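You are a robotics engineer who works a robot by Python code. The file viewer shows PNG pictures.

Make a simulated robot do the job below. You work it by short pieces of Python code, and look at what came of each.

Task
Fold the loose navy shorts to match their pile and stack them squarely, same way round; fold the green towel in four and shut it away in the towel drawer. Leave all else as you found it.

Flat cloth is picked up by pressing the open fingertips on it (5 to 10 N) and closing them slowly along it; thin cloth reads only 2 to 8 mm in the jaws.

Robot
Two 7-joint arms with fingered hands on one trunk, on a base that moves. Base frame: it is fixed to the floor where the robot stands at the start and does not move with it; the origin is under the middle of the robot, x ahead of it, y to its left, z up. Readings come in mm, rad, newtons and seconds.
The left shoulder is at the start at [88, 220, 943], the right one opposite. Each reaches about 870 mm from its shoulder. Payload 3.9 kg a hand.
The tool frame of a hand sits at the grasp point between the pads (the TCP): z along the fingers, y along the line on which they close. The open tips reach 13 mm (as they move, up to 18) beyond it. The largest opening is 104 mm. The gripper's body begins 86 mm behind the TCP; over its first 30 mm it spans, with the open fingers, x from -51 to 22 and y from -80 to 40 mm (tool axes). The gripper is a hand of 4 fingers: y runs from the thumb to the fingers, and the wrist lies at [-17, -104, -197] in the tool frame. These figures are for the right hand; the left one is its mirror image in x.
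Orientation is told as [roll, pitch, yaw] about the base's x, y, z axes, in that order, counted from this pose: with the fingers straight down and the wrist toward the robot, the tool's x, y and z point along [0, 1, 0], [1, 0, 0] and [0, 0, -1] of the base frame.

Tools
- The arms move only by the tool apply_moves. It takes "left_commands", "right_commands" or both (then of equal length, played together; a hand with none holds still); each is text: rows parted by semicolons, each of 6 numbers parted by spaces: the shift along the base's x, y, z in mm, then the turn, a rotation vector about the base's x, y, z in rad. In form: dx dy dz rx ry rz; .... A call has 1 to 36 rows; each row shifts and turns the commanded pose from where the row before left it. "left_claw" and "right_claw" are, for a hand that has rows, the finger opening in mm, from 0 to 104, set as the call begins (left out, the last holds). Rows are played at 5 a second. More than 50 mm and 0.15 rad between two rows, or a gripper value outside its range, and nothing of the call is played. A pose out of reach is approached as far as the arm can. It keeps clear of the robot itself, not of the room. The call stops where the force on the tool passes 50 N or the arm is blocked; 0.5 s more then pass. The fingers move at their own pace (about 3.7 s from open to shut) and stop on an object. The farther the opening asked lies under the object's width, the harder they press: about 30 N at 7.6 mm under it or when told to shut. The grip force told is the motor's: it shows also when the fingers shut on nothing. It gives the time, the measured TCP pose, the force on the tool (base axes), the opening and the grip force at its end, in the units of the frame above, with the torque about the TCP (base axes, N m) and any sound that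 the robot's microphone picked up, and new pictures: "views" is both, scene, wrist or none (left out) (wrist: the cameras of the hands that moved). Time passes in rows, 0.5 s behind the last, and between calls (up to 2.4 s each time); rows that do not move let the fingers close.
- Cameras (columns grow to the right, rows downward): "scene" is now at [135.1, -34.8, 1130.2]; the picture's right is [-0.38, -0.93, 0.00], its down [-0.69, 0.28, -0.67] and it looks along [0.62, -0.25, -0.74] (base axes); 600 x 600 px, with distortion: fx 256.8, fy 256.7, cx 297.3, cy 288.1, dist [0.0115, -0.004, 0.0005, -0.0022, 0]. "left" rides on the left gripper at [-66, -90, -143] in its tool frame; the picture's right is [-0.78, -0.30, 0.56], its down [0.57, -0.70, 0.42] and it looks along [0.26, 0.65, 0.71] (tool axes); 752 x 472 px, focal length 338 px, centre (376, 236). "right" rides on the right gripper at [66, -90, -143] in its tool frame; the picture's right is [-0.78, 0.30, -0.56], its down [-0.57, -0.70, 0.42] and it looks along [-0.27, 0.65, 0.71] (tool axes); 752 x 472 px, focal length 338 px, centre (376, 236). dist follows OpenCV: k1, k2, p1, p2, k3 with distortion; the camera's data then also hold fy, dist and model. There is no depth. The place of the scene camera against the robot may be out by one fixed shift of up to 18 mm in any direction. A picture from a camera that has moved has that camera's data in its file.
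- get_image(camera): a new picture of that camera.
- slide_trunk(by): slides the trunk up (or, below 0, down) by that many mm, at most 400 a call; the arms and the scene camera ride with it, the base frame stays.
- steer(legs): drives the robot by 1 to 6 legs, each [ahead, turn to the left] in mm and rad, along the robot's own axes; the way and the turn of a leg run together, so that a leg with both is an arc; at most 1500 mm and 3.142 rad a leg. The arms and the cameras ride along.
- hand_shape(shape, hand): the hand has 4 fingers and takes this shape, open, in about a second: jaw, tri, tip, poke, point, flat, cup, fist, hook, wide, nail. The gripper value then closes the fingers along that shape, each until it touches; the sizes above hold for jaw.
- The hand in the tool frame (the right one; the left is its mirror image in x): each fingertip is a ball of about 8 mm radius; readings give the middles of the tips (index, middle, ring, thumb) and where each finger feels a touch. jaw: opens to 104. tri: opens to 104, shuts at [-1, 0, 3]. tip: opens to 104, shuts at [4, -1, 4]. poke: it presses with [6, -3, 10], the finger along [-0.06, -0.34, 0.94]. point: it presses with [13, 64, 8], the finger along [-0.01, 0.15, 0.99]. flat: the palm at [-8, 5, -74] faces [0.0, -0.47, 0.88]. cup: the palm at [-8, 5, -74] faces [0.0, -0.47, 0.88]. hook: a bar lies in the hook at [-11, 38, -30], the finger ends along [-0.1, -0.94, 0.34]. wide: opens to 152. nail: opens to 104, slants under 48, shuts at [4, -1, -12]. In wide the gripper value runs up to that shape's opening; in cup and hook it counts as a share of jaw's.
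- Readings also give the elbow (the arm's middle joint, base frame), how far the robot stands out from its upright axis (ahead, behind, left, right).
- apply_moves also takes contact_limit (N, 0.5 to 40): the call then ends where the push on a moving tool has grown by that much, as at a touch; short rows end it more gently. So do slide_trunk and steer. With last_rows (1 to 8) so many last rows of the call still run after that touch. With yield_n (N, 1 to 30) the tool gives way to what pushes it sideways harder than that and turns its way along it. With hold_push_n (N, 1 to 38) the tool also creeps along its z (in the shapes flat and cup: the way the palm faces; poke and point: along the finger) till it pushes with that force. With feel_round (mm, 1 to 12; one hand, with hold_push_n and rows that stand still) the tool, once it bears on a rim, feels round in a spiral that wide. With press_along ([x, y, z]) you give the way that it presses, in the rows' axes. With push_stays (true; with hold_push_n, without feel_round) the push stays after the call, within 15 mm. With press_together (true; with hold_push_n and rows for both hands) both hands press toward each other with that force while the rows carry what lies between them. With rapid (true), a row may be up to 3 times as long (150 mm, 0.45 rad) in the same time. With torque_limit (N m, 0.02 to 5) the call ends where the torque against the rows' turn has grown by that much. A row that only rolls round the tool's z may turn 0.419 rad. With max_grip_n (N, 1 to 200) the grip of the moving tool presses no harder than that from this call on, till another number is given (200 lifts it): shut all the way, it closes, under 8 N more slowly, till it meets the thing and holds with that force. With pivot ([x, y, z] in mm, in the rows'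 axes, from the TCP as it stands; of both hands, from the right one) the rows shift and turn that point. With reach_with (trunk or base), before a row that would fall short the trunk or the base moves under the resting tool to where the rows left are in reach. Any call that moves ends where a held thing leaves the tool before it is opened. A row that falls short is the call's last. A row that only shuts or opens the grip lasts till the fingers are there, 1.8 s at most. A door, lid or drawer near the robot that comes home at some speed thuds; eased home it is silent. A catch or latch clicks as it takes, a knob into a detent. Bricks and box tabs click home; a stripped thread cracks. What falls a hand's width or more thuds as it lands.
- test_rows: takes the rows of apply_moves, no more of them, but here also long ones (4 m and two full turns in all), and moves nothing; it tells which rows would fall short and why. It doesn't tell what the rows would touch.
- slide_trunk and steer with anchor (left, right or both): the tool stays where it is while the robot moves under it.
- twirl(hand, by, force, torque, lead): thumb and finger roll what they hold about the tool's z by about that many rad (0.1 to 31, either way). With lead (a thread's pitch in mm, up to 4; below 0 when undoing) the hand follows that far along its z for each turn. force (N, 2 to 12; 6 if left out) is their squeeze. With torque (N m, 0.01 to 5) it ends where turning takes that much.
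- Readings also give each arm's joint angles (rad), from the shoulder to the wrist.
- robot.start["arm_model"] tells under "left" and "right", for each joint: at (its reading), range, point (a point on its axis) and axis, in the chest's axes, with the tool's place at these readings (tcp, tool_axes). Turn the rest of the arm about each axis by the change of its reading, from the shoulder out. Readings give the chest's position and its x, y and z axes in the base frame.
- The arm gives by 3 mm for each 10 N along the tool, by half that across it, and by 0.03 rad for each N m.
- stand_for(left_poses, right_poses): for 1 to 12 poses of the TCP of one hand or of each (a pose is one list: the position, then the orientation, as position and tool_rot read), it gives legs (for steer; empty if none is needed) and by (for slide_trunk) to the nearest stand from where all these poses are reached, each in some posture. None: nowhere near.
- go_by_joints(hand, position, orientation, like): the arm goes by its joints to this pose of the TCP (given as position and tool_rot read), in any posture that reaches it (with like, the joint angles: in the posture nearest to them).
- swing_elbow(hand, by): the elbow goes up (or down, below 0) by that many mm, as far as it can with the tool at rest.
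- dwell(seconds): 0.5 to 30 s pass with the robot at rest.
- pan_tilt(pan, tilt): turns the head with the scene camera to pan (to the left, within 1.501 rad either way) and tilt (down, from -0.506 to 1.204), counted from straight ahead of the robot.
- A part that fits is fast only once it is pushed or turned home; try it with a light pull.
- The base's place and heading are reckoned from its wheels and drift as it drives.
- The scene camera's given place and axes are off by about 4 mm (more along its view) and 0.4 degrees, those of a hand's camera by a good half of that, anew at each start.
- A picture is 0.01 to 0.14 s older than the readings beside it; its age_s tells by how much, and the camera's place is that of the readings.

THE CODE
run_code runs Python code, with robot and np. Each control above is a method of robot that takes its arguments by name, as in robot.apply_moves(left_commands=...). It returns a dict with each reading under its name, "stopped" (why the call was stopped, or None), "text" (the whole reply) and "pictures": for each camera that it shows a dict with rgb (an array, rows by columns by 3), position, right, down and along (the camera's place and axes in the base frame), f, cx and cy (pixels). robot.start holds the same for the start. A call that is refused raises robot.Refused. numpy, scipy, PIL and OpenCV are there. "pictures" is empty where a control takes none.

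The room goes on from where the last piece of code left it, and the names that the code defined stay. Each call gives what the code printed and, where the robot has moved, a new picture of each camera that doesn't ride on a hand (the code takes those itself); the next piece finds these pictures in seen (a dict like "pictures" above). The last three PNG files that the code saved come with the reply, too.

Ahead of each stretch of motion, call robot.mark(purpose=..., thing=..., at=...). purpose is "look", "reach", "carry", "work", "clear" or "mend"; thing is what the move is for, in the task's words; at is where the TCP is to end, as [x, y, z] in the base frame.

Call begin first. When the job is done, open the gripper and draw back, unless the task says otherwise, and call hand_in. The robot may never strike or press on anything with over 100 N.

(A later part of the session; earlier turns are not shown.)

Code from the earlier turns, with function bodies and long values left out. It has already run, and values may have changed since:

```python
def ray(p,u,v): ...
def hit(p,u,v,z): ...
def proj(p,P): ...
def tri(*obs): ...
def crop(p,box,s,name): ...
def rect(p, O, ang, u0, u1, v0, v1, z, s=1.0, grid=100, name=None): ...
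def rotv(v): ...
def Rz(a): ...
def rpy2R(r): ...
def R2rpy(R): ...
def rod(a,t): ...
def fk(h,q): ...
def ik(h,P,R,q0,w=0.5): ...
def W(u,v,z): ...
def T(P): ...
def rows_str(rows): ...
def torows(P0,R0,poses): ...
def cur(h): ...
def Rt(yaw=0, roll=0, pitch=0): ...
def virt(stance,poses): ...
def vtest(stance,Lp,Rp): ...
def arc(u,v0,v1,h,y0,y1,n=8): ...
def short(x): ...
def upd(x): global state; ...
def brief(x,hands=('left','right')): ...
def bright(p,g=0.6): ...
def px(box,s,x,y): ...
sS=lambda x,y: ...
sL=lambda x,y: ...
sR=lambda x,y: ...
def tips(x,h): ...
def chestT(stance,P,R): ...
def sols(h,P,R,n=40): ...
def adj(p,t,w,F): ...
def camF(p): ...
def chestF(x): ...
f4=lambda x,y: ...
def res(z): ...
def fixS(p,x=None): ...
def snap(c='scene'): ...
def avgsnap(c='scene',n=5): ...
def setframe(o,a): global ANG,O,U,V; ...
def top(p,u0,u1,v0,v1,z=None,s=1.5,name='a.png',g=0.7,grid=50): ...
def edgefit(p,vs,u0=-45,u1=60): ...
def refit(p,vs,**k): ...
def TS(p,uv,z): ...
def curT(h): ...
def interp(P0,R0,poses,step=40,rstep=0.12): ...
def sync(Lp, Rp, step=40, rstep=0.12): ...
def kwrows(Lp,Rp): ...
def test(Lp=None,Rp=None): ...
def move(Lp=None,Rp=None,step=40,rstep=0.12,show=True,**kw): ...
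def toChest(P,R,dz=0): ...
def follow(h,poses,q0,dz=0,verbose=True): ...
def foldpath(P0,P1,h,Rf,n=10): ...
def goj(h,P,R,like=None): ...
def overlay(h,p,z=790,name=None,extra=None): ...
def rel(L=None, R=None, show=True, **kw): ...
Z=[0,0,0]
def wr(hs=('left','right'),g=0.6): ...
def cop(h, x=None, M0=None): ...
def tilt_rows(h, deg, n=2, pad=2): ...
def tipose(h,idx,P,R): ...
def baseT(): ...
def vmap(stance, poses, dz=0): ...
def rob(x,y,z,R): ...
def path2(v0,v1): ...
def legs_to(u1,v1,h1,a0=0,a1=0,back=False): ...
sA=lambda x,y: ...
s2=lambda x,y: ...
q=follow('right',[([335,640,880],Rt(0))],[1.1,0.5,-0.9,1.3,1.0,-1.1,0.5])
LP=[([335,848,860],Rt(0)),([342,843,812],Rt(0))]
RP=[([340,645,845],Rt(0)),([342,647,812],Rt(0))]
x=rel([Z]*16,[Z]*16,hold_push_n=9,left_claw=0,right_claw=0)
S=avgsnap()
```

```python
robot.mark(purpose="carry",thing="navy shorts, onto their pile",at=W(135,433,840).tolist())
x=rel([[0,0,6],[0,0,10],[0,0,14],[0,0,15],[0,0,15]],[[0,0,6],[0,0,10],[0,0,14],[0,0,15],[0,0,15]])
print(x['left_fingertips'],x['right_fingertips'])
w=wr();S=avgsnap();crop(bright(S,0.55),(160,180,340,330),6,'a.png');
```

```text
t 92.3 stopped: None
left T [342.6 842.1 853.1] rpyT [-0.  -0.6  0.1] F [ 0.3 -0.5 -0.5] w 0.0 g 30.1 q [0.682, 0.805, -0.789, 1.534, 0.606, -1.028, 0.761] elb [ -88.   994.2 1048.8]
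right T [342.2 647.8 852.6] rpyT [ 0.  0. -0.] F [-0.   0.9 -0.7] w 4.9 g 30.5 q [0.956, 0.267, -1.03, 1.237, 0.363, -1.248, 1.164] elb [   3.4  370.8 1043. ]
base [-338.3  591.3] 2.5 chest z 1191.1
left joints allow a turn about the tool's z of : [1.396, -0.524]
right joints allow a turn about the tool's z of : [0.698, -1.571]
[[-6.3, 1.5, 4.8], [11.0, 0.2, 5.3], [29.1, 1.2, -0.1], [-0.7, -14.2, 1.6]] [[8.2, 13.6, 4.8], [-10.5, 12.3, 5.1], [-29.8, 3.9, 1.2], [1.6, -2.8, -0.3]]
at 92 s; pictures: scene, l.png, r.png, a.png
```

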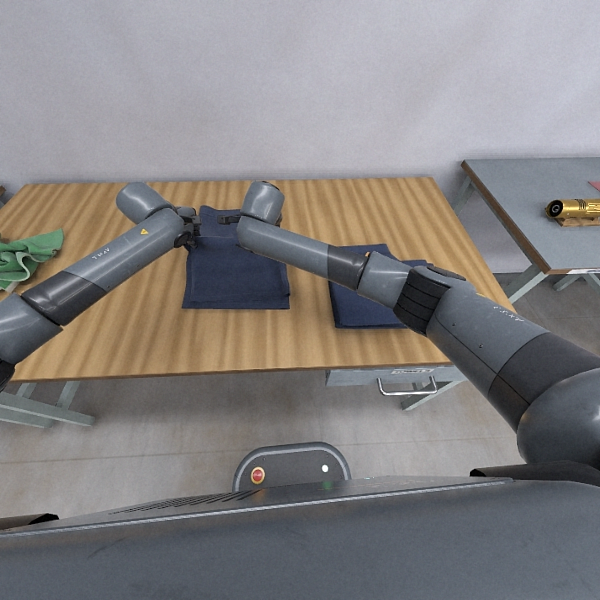

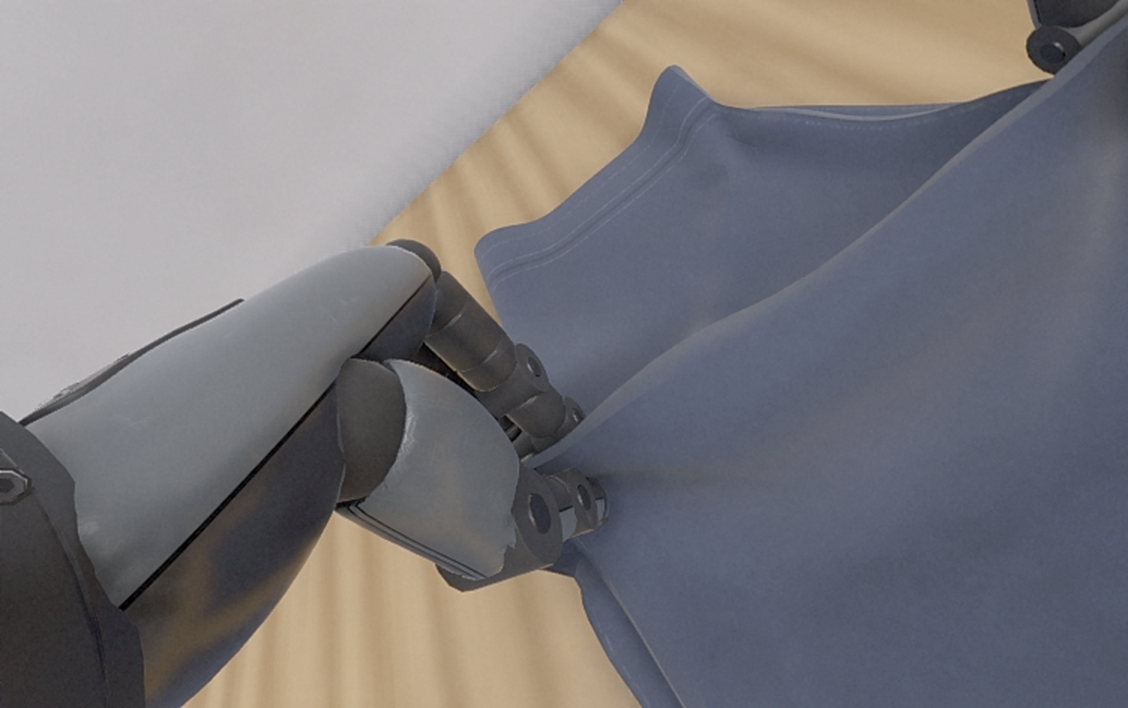

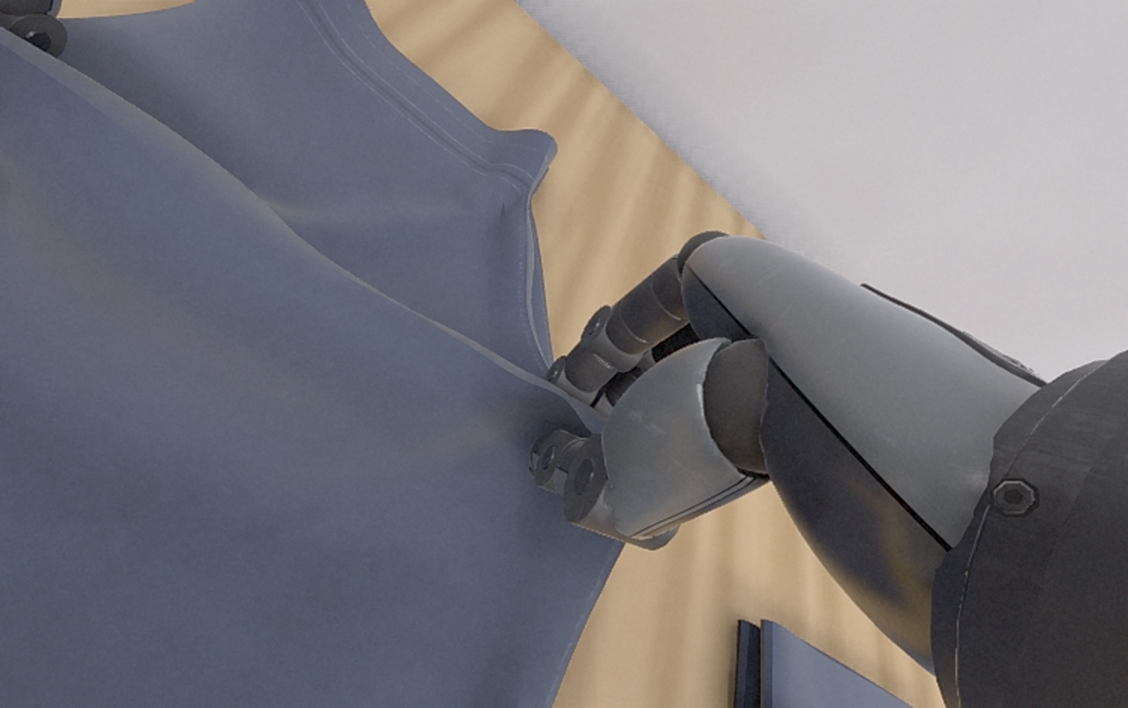

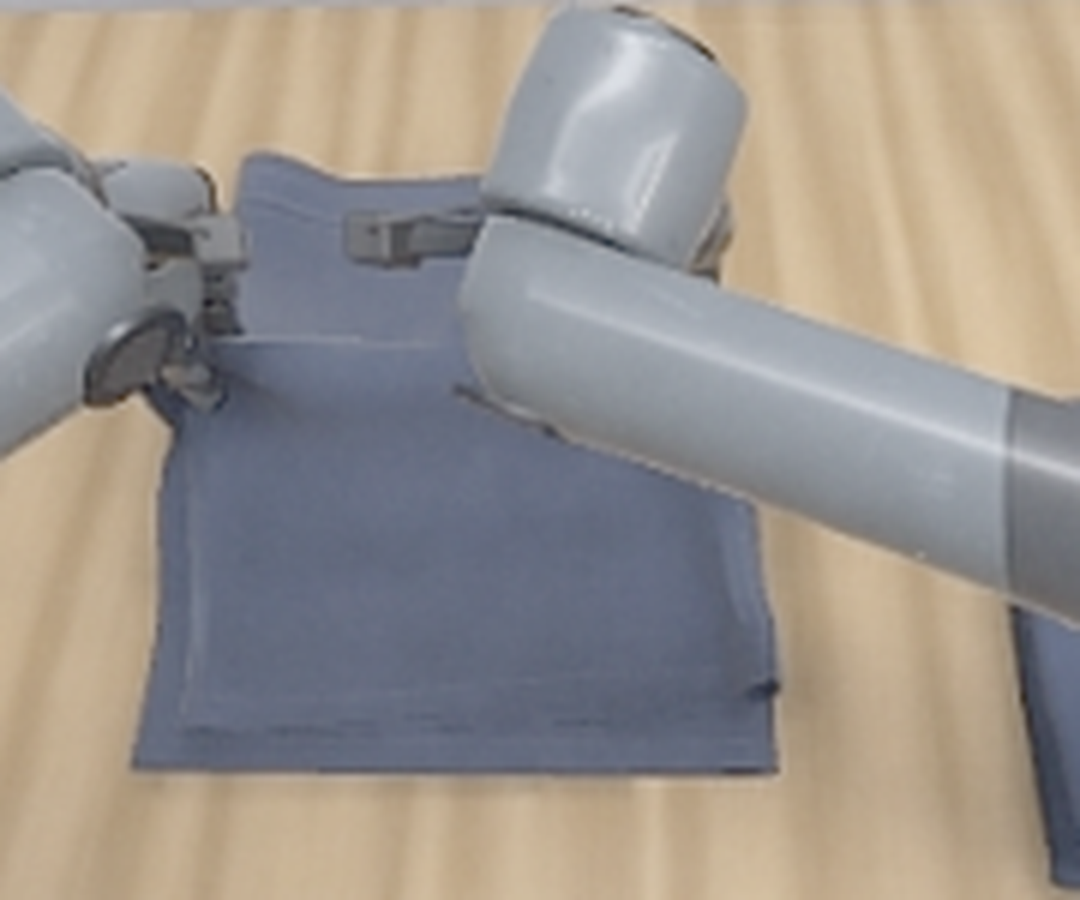

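```python
x=move([([342,842,960],Rt(0,0,-2)),([345,835,1075],Rt(0,0,-5))],[([342,648,960],Rt(0,0,-2)),([345,641,1075],Rt(0,0,-5))],step=22)
print(x['left_fingertips'],x['right_fingertips'])
w=wr();S=avgsnap();crop(bright(S,0.55),(130,90,370,300),5,'a.png');
```

```text
t 95.1 stopped: None
left T [ 344.7  835.1 1074.8] rpyT [-0.2 -5.2 -0.2] F [ 0.2 -1.2 -1.1] w 0.0 g 30.2 q [0.923, 0.942, -0.606, 1.744, 0.829, -1.363, 0.731] elb [ -60.2 1011.6 1125.1]
right T [ 344.2  640.9 1075.7] rpyT [ 0.3 -4.8 -0. ] F [-0.2  1.2 -1.4] w 4.9 g 29.5 q [1.201, 0.374, -0.822, 1.484, 0.515, -1.593, 1.072] elb [  39.6  360.  1120.9]
base [-338.3  591.3] 2.5 chest z 1191.0
left joints allow a turn about the tool's z of : [1.745, -0.524]
right joints allow a turn about the tool's z of : [0.698, -1.92]
[[-6.3, 1.5, 4.8], [11.0, 0.2, 5.3], [29.0, -0.2, 0.1], [-0.7, -14.2, 1.6]] [[8.2, 13.6, 4.8], [-10.5, 12.3, 5.1], [-29.8, 3.9, 1.2], [1.6, -2.8, -0.3]]
at 97 s; pictures: scene, l.png, r.png, a.png
```

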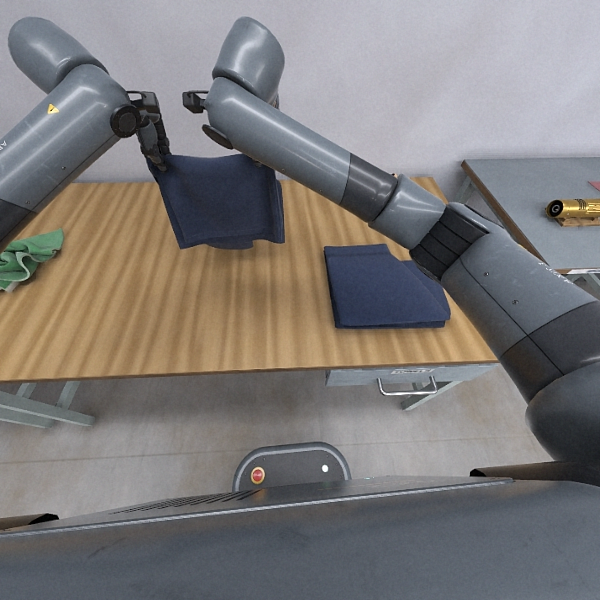

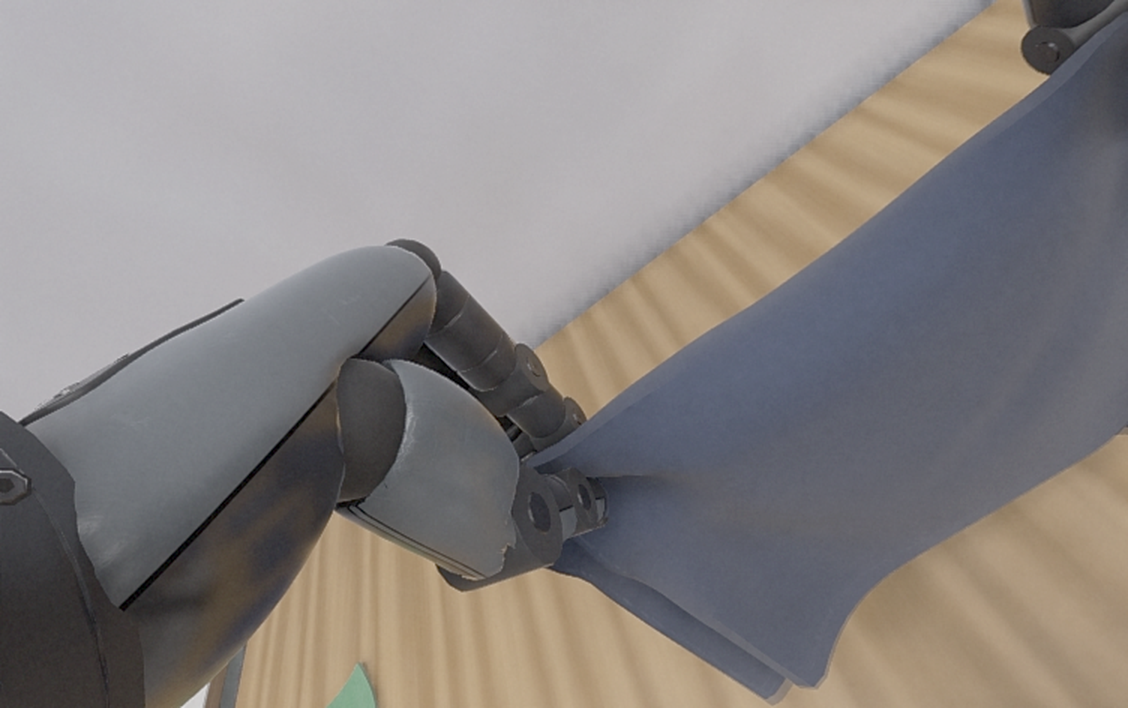

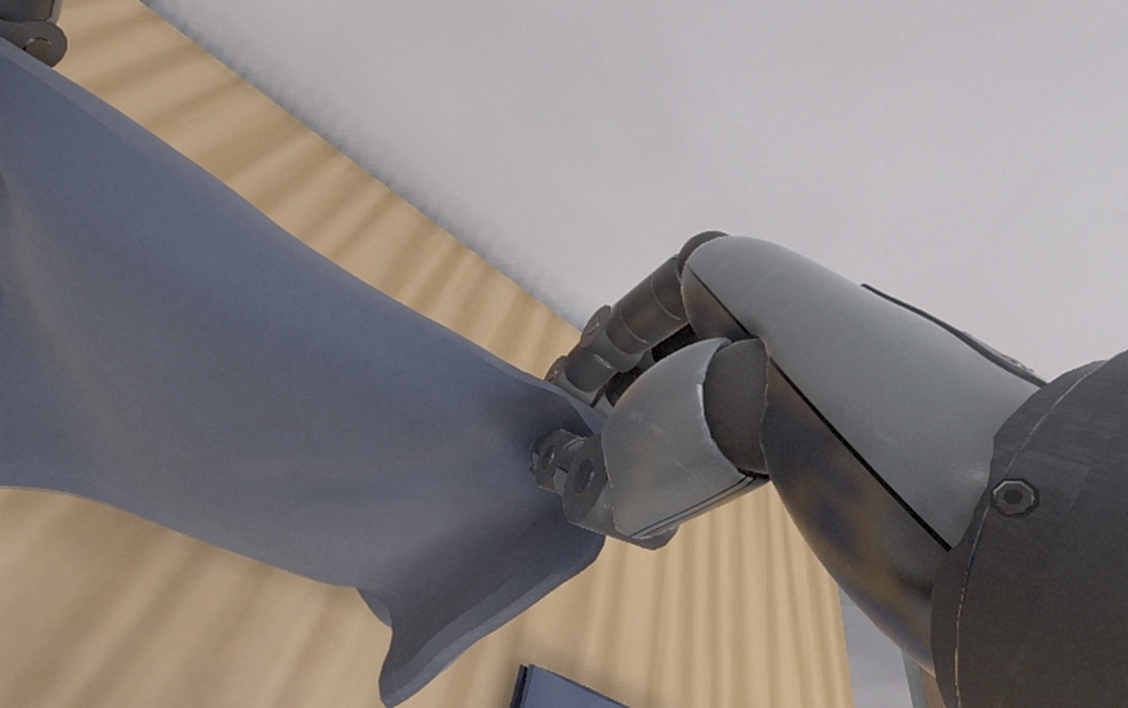

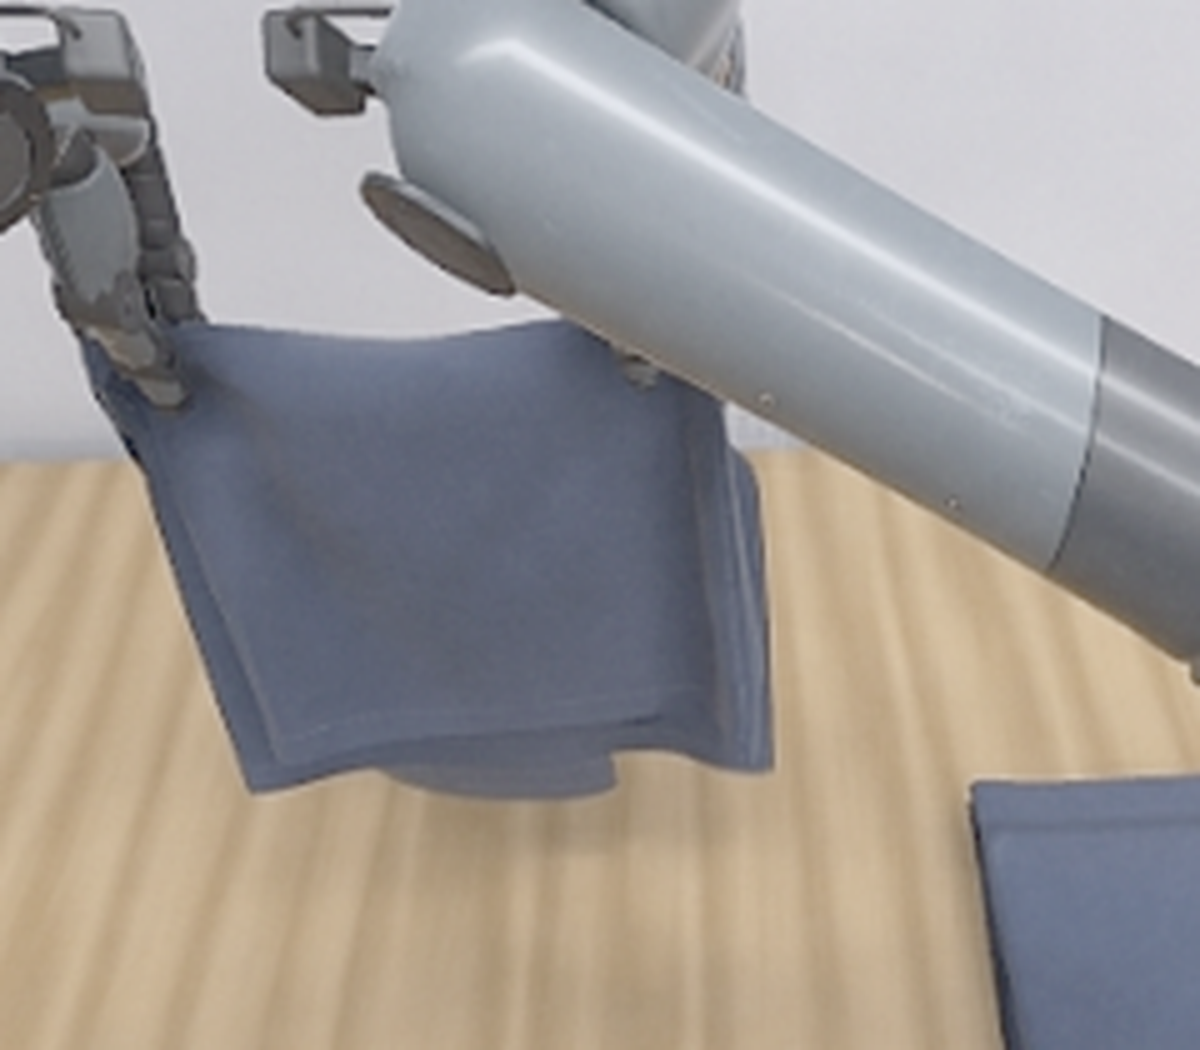

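```python
x=move([([350,800,1078],Rt(0,0,-6)),([368,470,1078],Rt(0,0,-9)),([370,440,1074],Rt(0,0,-10)),([370,431,1070],Rt(0,0,-10))],[([350,606,1078],Rt(0,0,-6)),([368,276,1078],Rt(0,0,-9)),([370,246,1074],Rt(0,0,-10)),([370,237,1070],Rt(0,0,-10))],step=24)
w=wr();S=avgsnap();crop(bright(S,0.55),(290,110,490,340),5,'a.png');
```

```text
t 103.8 stopped: None
left T [ 370.3  430.4 1069.4] rpyT [ 0.2 -9.9  0.3] F [ 0.4 -1.6 -1.3] w 0.0 g 30.2 q [1.506, -0.017, -1.031, 0.895, 0.539, -1.323, 1.161] elb [  16.   712.8 1173.9]
right T [ 370.9  236.  1069. ] rpyT [ -0.1 -10.3  -0. ] F [-0.1  0.9 -1. ] w 4.8 g 29.9 q [0.653, 1.061, -0.297, 1.669, 0.846, -1.215, 0.489] elb [ -82.2  147.7 1106.2]
base [-338.3  591.3] 2.5 chest z 1191.7
left joints allow a turn about the tool's z of : [1.222, -0.349]
right joints allow a turn about the tool's z of : [0.524, -1.571]
at 105 s; pictures: scene, l.png, r.png, a.png
```

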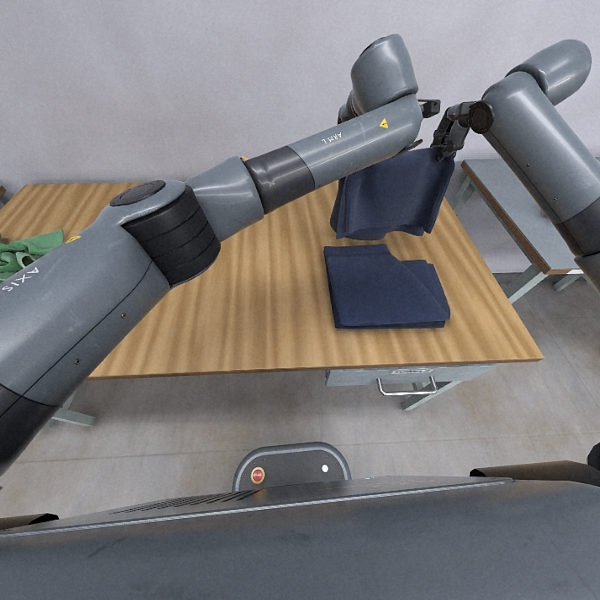

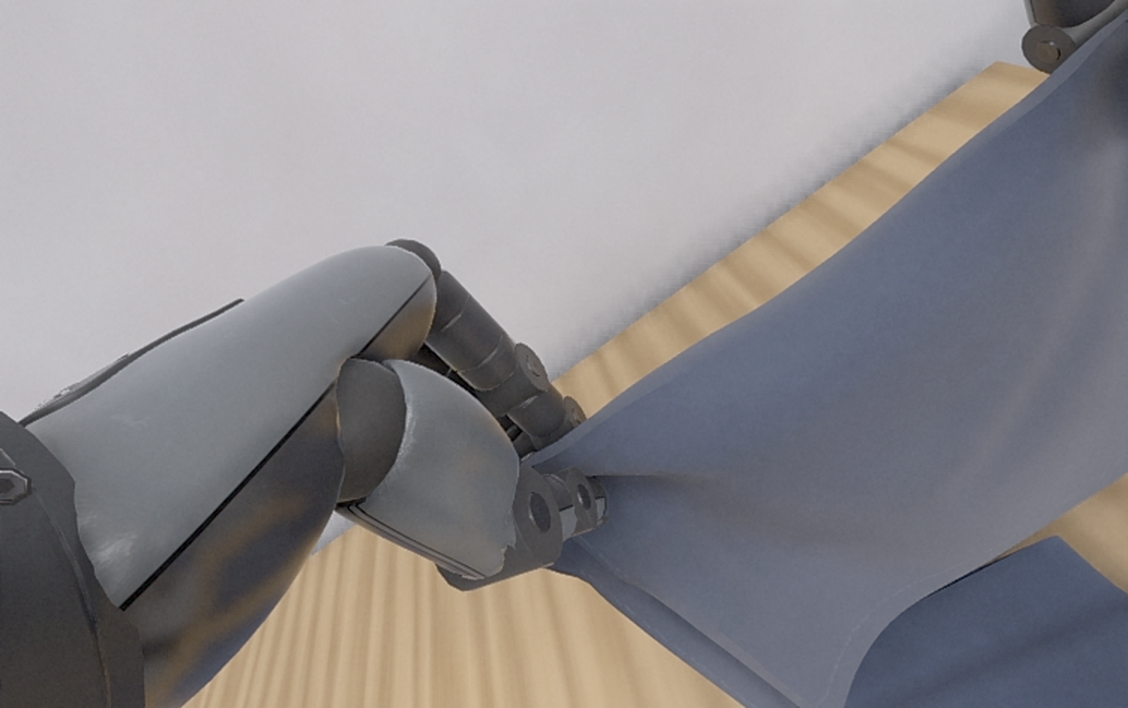

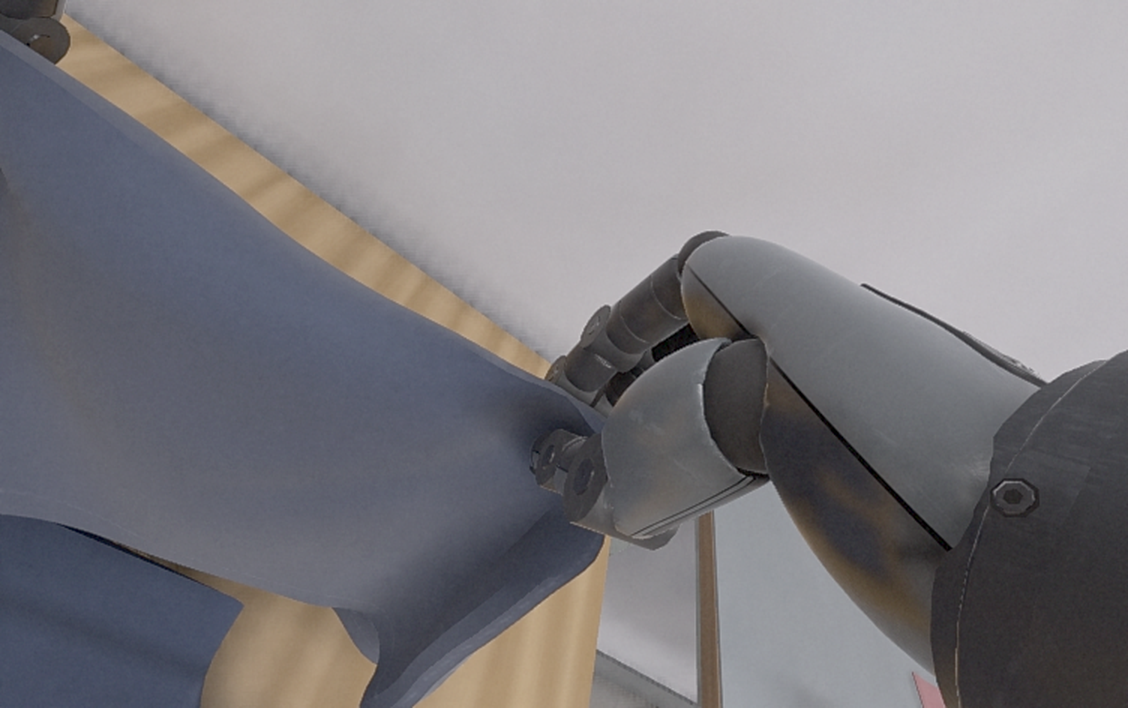

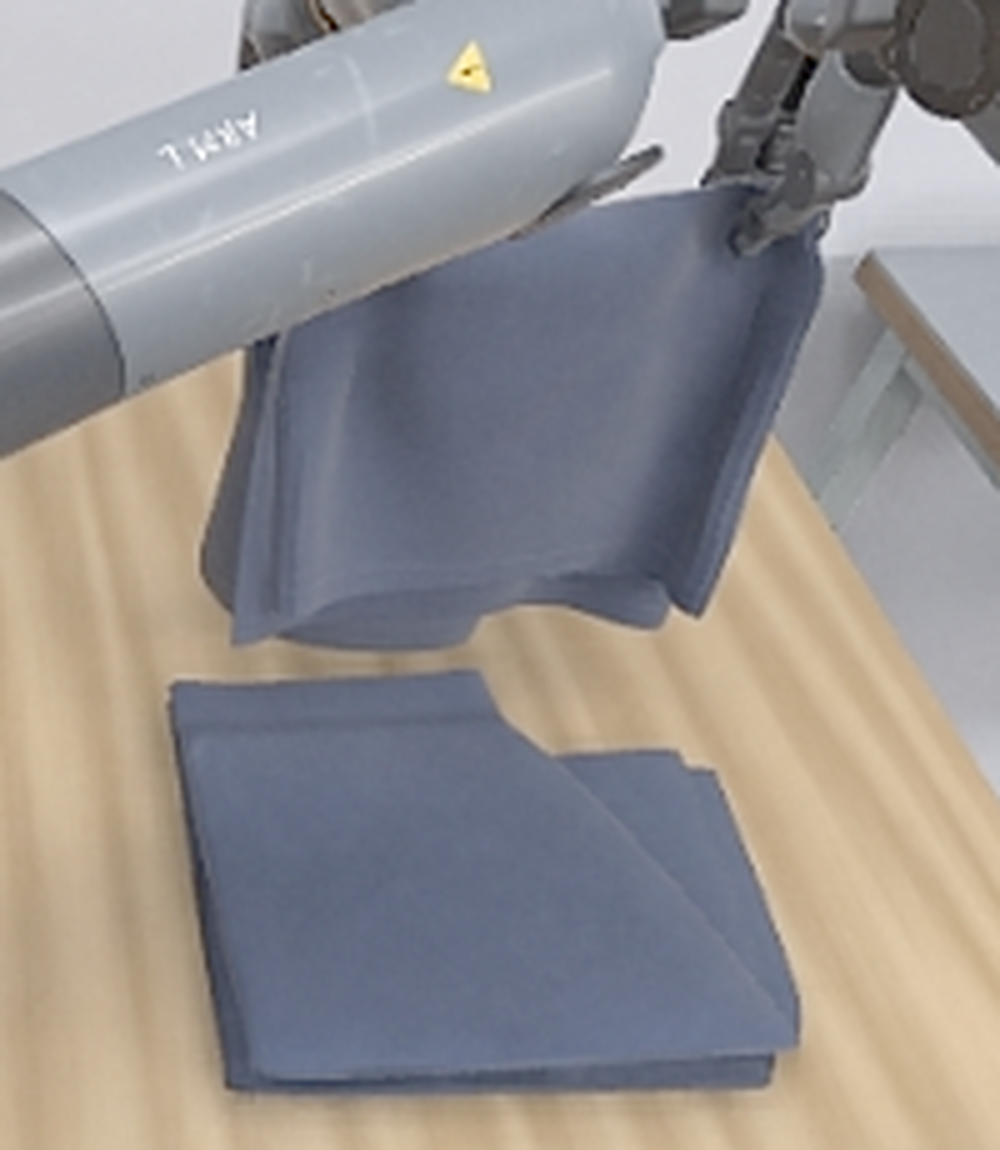

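```python
sB=lambda x,y:px((290,110),5,x,y);s15=lambda x,y:px((0,0),1.5,x,y)
for nm,a in(('waist bottom mid',sB(400,650)),('waist right',sB(470,640)),('waist left',sB(275,637)),('left bulge',sB(200,560))):
    print(nm,[TS(S,a,z) for z in(822,833,845)])
for nm,a in(('hem left',sB(233,645)),('hem right outer',sB(698,618)),('hem right inner',sB(655,630)),('hem mid',sB(440,585))):
    print(nm,[TS(S,a,z) for z in(865,878,890)])
X,e=tri((S,*sB(698,618)),(w['right'],*s15(372,722)));print(T(X),e)
X,e=tri((S,*sB(655,578)),(w['right'],*s15(378,660)));print(T(X),e)
```

```text
waist bottom mid [array([365.5, 337.4, 822. ]), array([354.2, 342.4, 833. ]), array([341.8, 347.7, 845. ])]
waist right [array([372.4, 293.1, 822. ]), array([360.9, 298.9, 833. ]), array([348.5, 305.3, 845. ])]
waist left [array([379.5, 411.2, 822. ]), array([367.9, 414.7, 833. ]), array([355.3, 418.4, 845. ])]
left bulge [array([451.5, 448.7, 822. ]), array([438.4, 451.3, 833. ]), array([424.2, 454.3, 845. ])]
hem left [array([328.8, 449.1, 865. ]), array([315.2, 452.5, 878. ]), array([302.7, 455.7, 890. ])]
hem right outer [array([340.3, 182. , 865. ]), array([326.5, 192.4, 878. ]), array([313.7, 202. , 890. ])]
hem right inner [array([331.6, 209.6, 865. ]), array([318. , 219.3, 878. ]), array([305.4, 228.2, 890. ])]
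hem mid [array([373.5, 322.5, 865. ]), array([358.8, 329.2, 878. ]), array([345.2, 335.4, 890. ])]
[317.7 202.2 886.9] [np.float64(2.592853879904615), np.float64(2.5928538799045273)]
[342.3 217.  893.4] [np.float64(0.5380700447664022), np.float64(0.5380700447661846)]
at 105 s; pictures: none, as the robot has not moved
```

```python
def both(seq,vl,vr): return [([u,vl,z],Rt(0,0,p)) for u,z,p in seq],[([u,vr,z],Rt(0,0,p)) for u,z,p in seq]
seq=[(405,1058,-12),(416,1030,-15),(390,1002,-19),(300,946,-28),(120,836,-45),(60,860,-45)]
LP,RP=both(seq,432,235)
if not short(test(LP,RP)):
    x=move(LP[:4],RP[:4],step=15)
    w=wr();S=avgsnap();crop(bright(S,0.55),(290,150,490,340),5,'a.png');
```

```text
test: ok
t 109.2 stopped: None
left T [299.6 433.2 946.4] rpyT [ -0.3 -27.7  -0.1] F [ 0.8 -2.1 -0.9] w 0.0 g 29.5 q [1.311, 0.182, -1.529, 1.379, 0.155, -1.337, 1.777] elb [  19.5  783.2 1117.9]
right T [300.2 235.9 946.9] rpyT [ -0.4 -27.9   0.2] F [-0.1  0.5 -0.1] w 4.3 g 30.7 q [-0.005, 0.92, -0.145, 1.965, 0.274, -0.709, 0.707] elb [-219.8  143.6 1012. ]
base [-338.2  591.3] 2.5 chest z 1190.6
left joints allow a turn about the tool's z of : [2.443, -0.873]
right joints allow a turn about the tool's z of : [0.524, -0.524]
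at 109 s; pictures: scene, l.png, r.png, a.png
```

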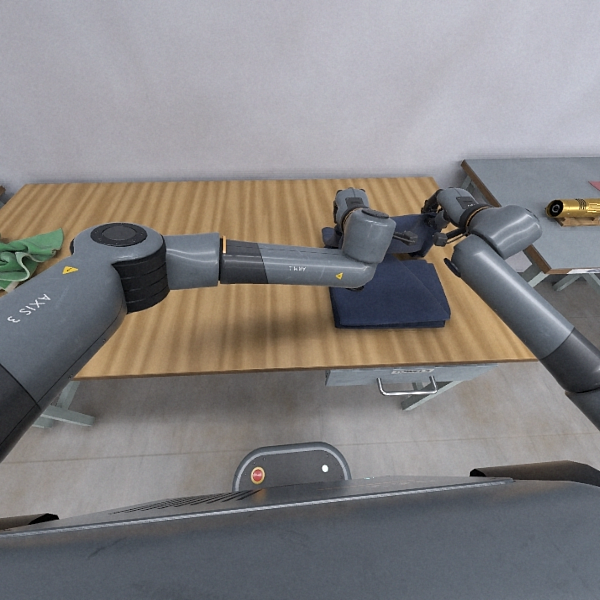

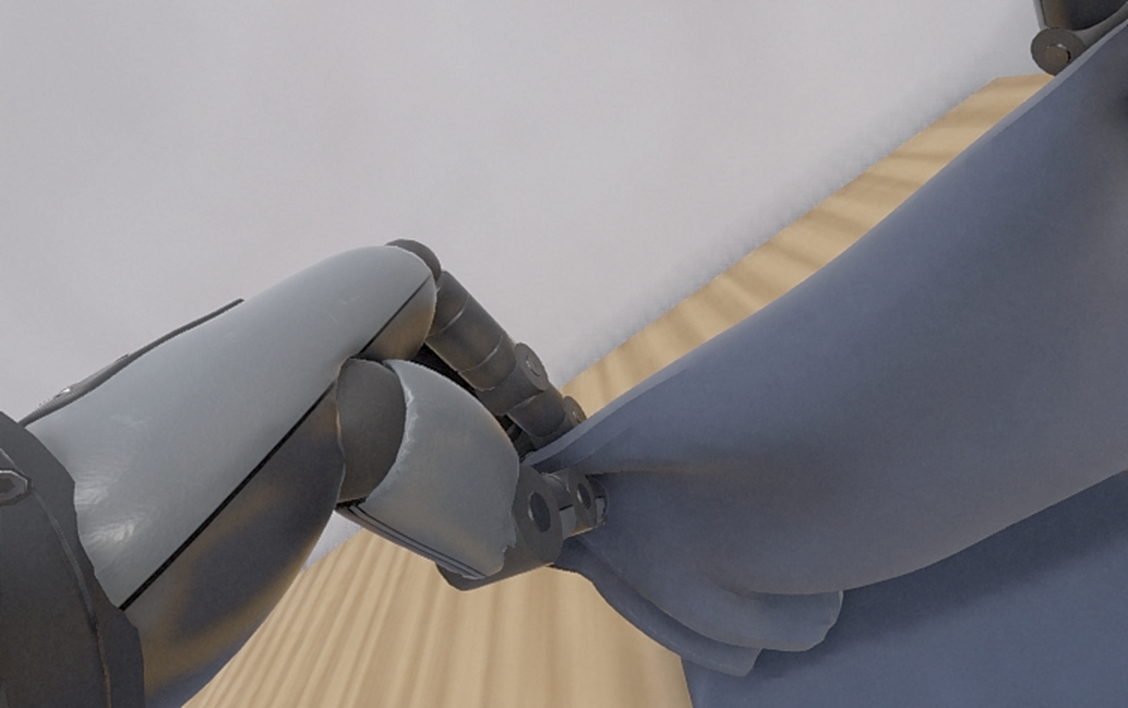

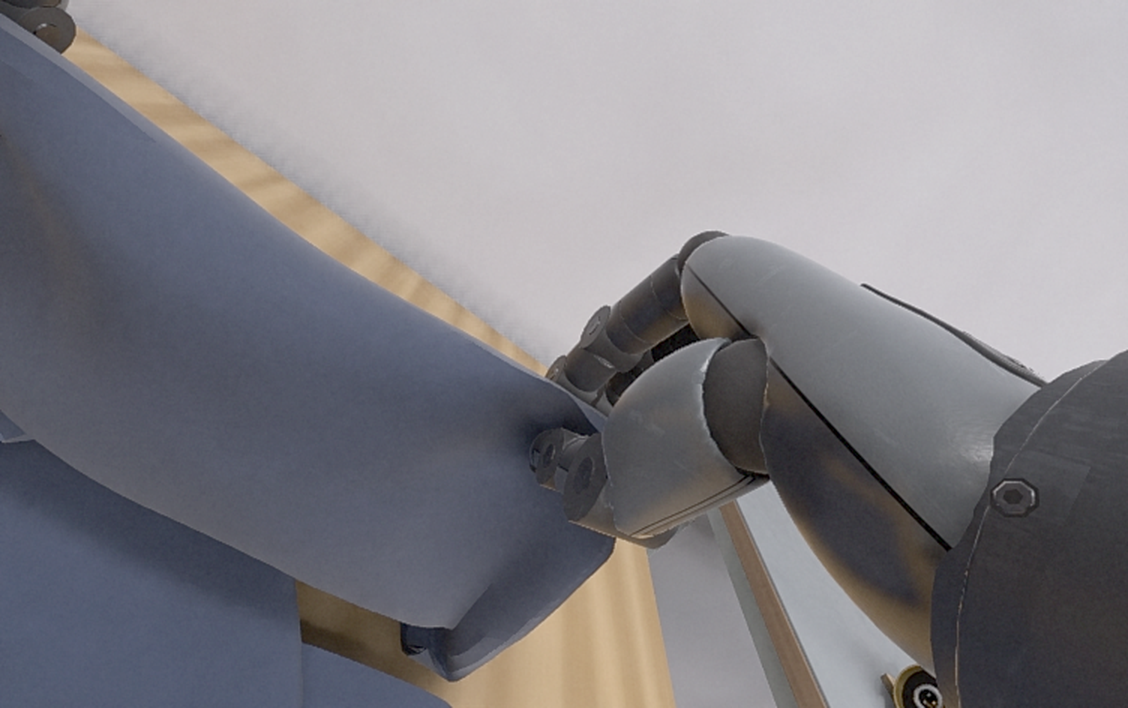

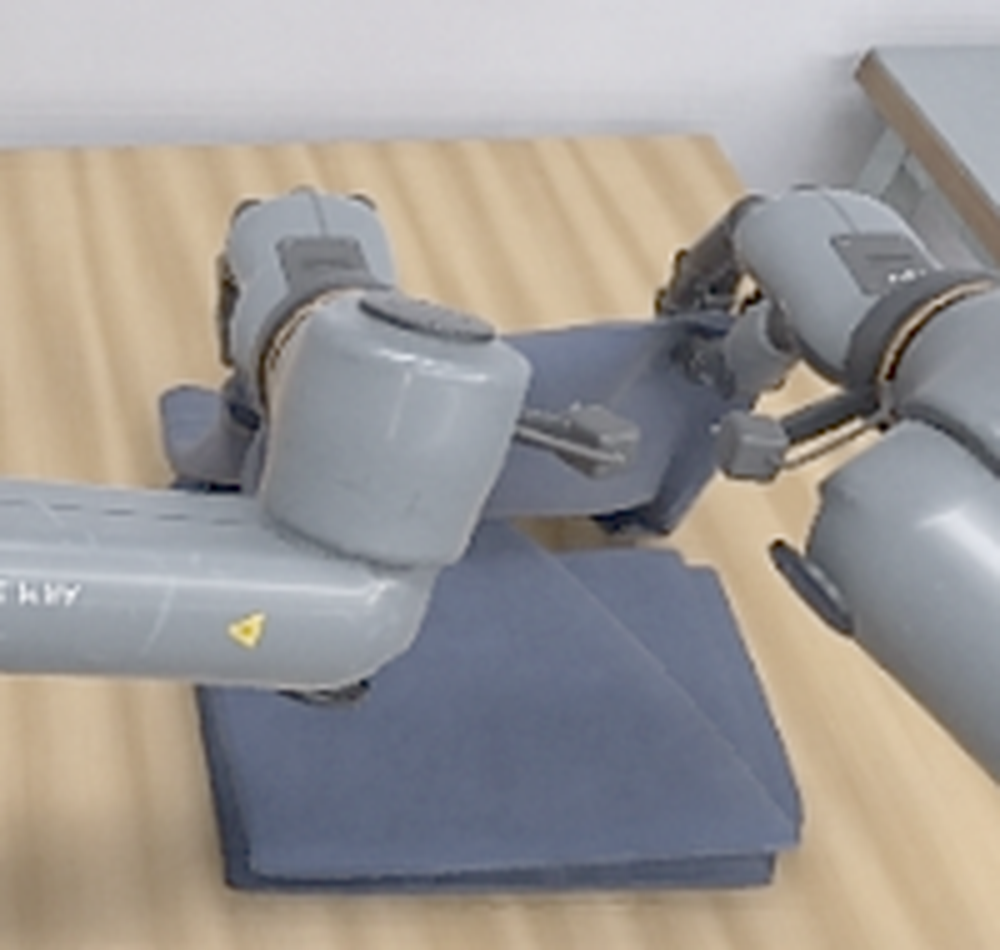

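```python
robot.mark(purpose="mend",thing="navy shorts, hem corners tucking under",at=W(405,434,1070).tolist())
LP=[([370,433,1010],Rt(-6,0,-22)),([400,434,1068],Rt(-14,0,-20))];RP=[([370,234,1010],Rt(6,0,-22)),([400,232,1068],Rt(14,0,-20))]
if not short(test(LP,RP)):
    x=move(LP,RP,step=18);print(x['left_fingertips'],x['right_fingertips'])
    w=wr();S=avgsnap();crop(bright(S,0.55),(290,110,490,340),5,'a.png');
```

```text
test: ok
t 111.7 stopped: None
left T [ 400.5  433.7 1068.4] rpyT [  5.2 -19.8 -14.9] F [ 0.8 -2.9 -1.5] w 0.0 g 29.4 q [1.573, 0.166, -1.349, 1.028, 0.641, -1.004, 1.173] elb [  29.9  755.  1197.9]
right T [ 399.9  232.7 1067.8] rpyT [ -4.8 -19.2  15. ] F [-0.3  2.5 -1.1] w 4.3 g 29.7 q [0.642, 1.126, -0.351, 1.6, 1.007, -0.904, 0.197] elb [ -91.1  137.9 1116.9]
base [-338.3  591.3] 2.5 chest z 1192.1
left joints allow a turn about the tool's z of : [1.047, -0.524]
right joints allow a turn about the tool's z of : [1.047, -1.396]
[[-6.3, 1.5, 4.8], [11.0, 0.2, 5.3], [29.0, -0.2, 0.1], [-1.1, -14.0, 2.2]] [[7.4, 15.1, 4.7], [-10.5, 12.3, 5.1], [-29.9, 2.6, 0.3], [1.7, -1.9, -0.3]]
at 113 s; pictures: scene, l.png, r.png, a.png
```

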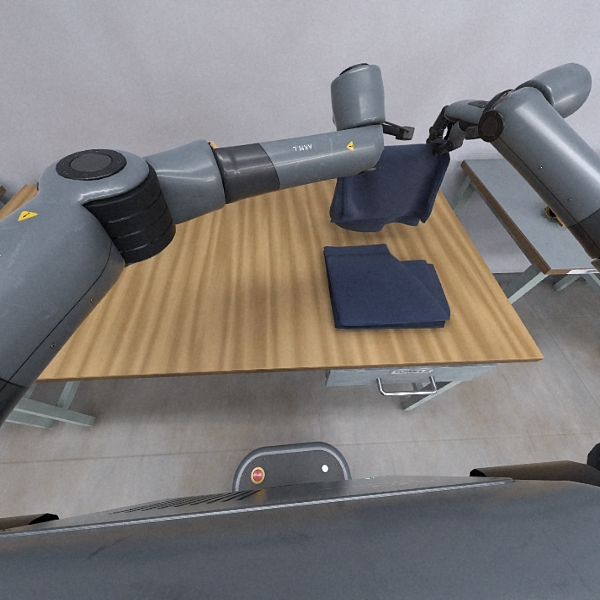

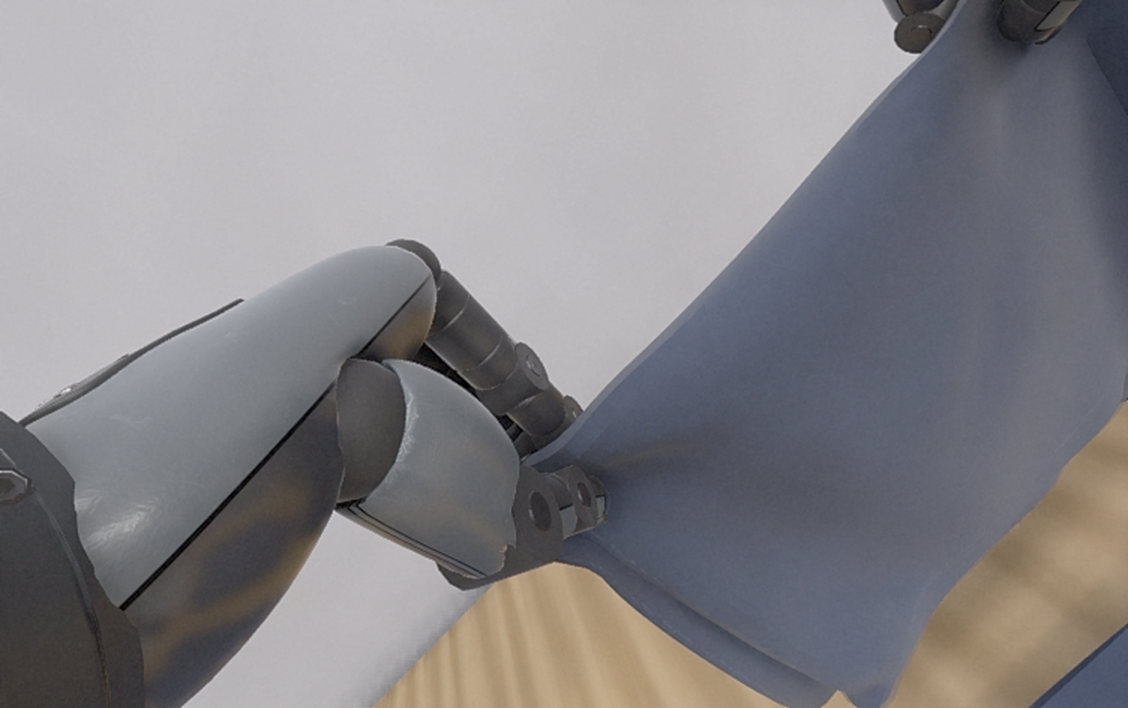

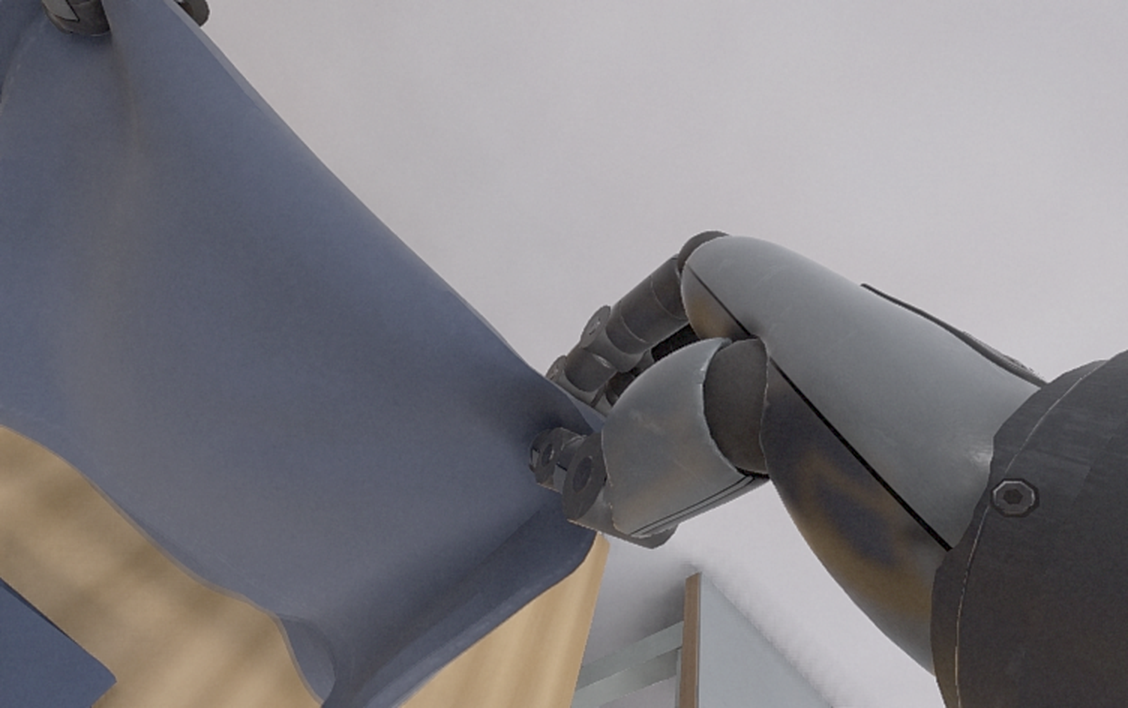

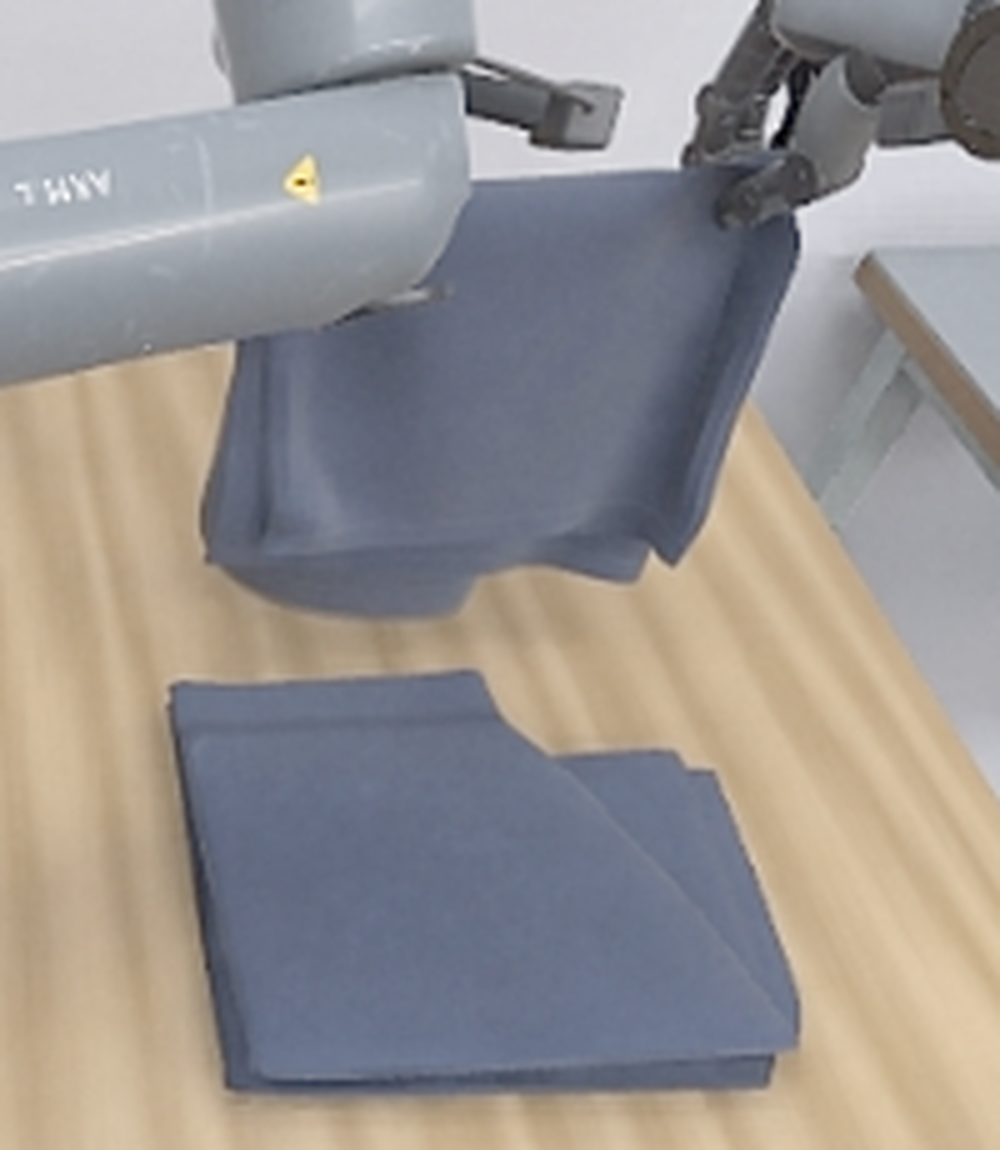

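```python
LP=[([405,435,1062],Rt(-18,0,-22))];RP=[([403,235,1062],Rt(36,0,-22))]
if not short(test(LP,RP)):
    x=move(LP,RP,step=18,rstep=0.08);print(x['left_fingertips'],x['right_fingertips'])
    w=wr();S=avgsnap();crop(bright(S,0.55),(290,110,490,340),5,'a.png');
```

```text
test: ok
t 115.4 stopped: None
left T [ 405.2  434.4 1061.2] rpyT [  7.  -20.7 -19. ] F [ 0.6 -2.8 -1.5] w 0.0 g 29.6 q [1.555, 0.18, -1.365, 1.035, 0.621, -0.944, 1.131] elb [  30.8  760.6 1194. ]
right T [ 404.1  234.8 1061.3] rpyT [-13.3 -17.9  37.9] F [-0.2  2.2 -0.6] w 4.2 g 30.2 q [0.705, 1.122, -0.342, 1.477, 1.365, -0.911, -0.41] elb [ -80.4  141.7 1127. ]
base [-338.3  591.3] 2.5 chest z 1192.1
left joints allow a turn about the tool's z of : [0.873, -0.698]
right joints allow a turn about the tool's z of : [1.571, -1.047]
[[-6.3, 1.5, 4.8], [11.0, 0.2, 5.3], [29.0, -0.2, 0.1], [-1.1, -14.0, 2.2]] [[7.4, 15.1, 4.7], [-10.5, 12.3, 5.1], [-29.9, 2.6, 0.3], [3.0, -1.8, -0.8]]
at 116 s; pictures: scene, l.png, r.png, a.png
```

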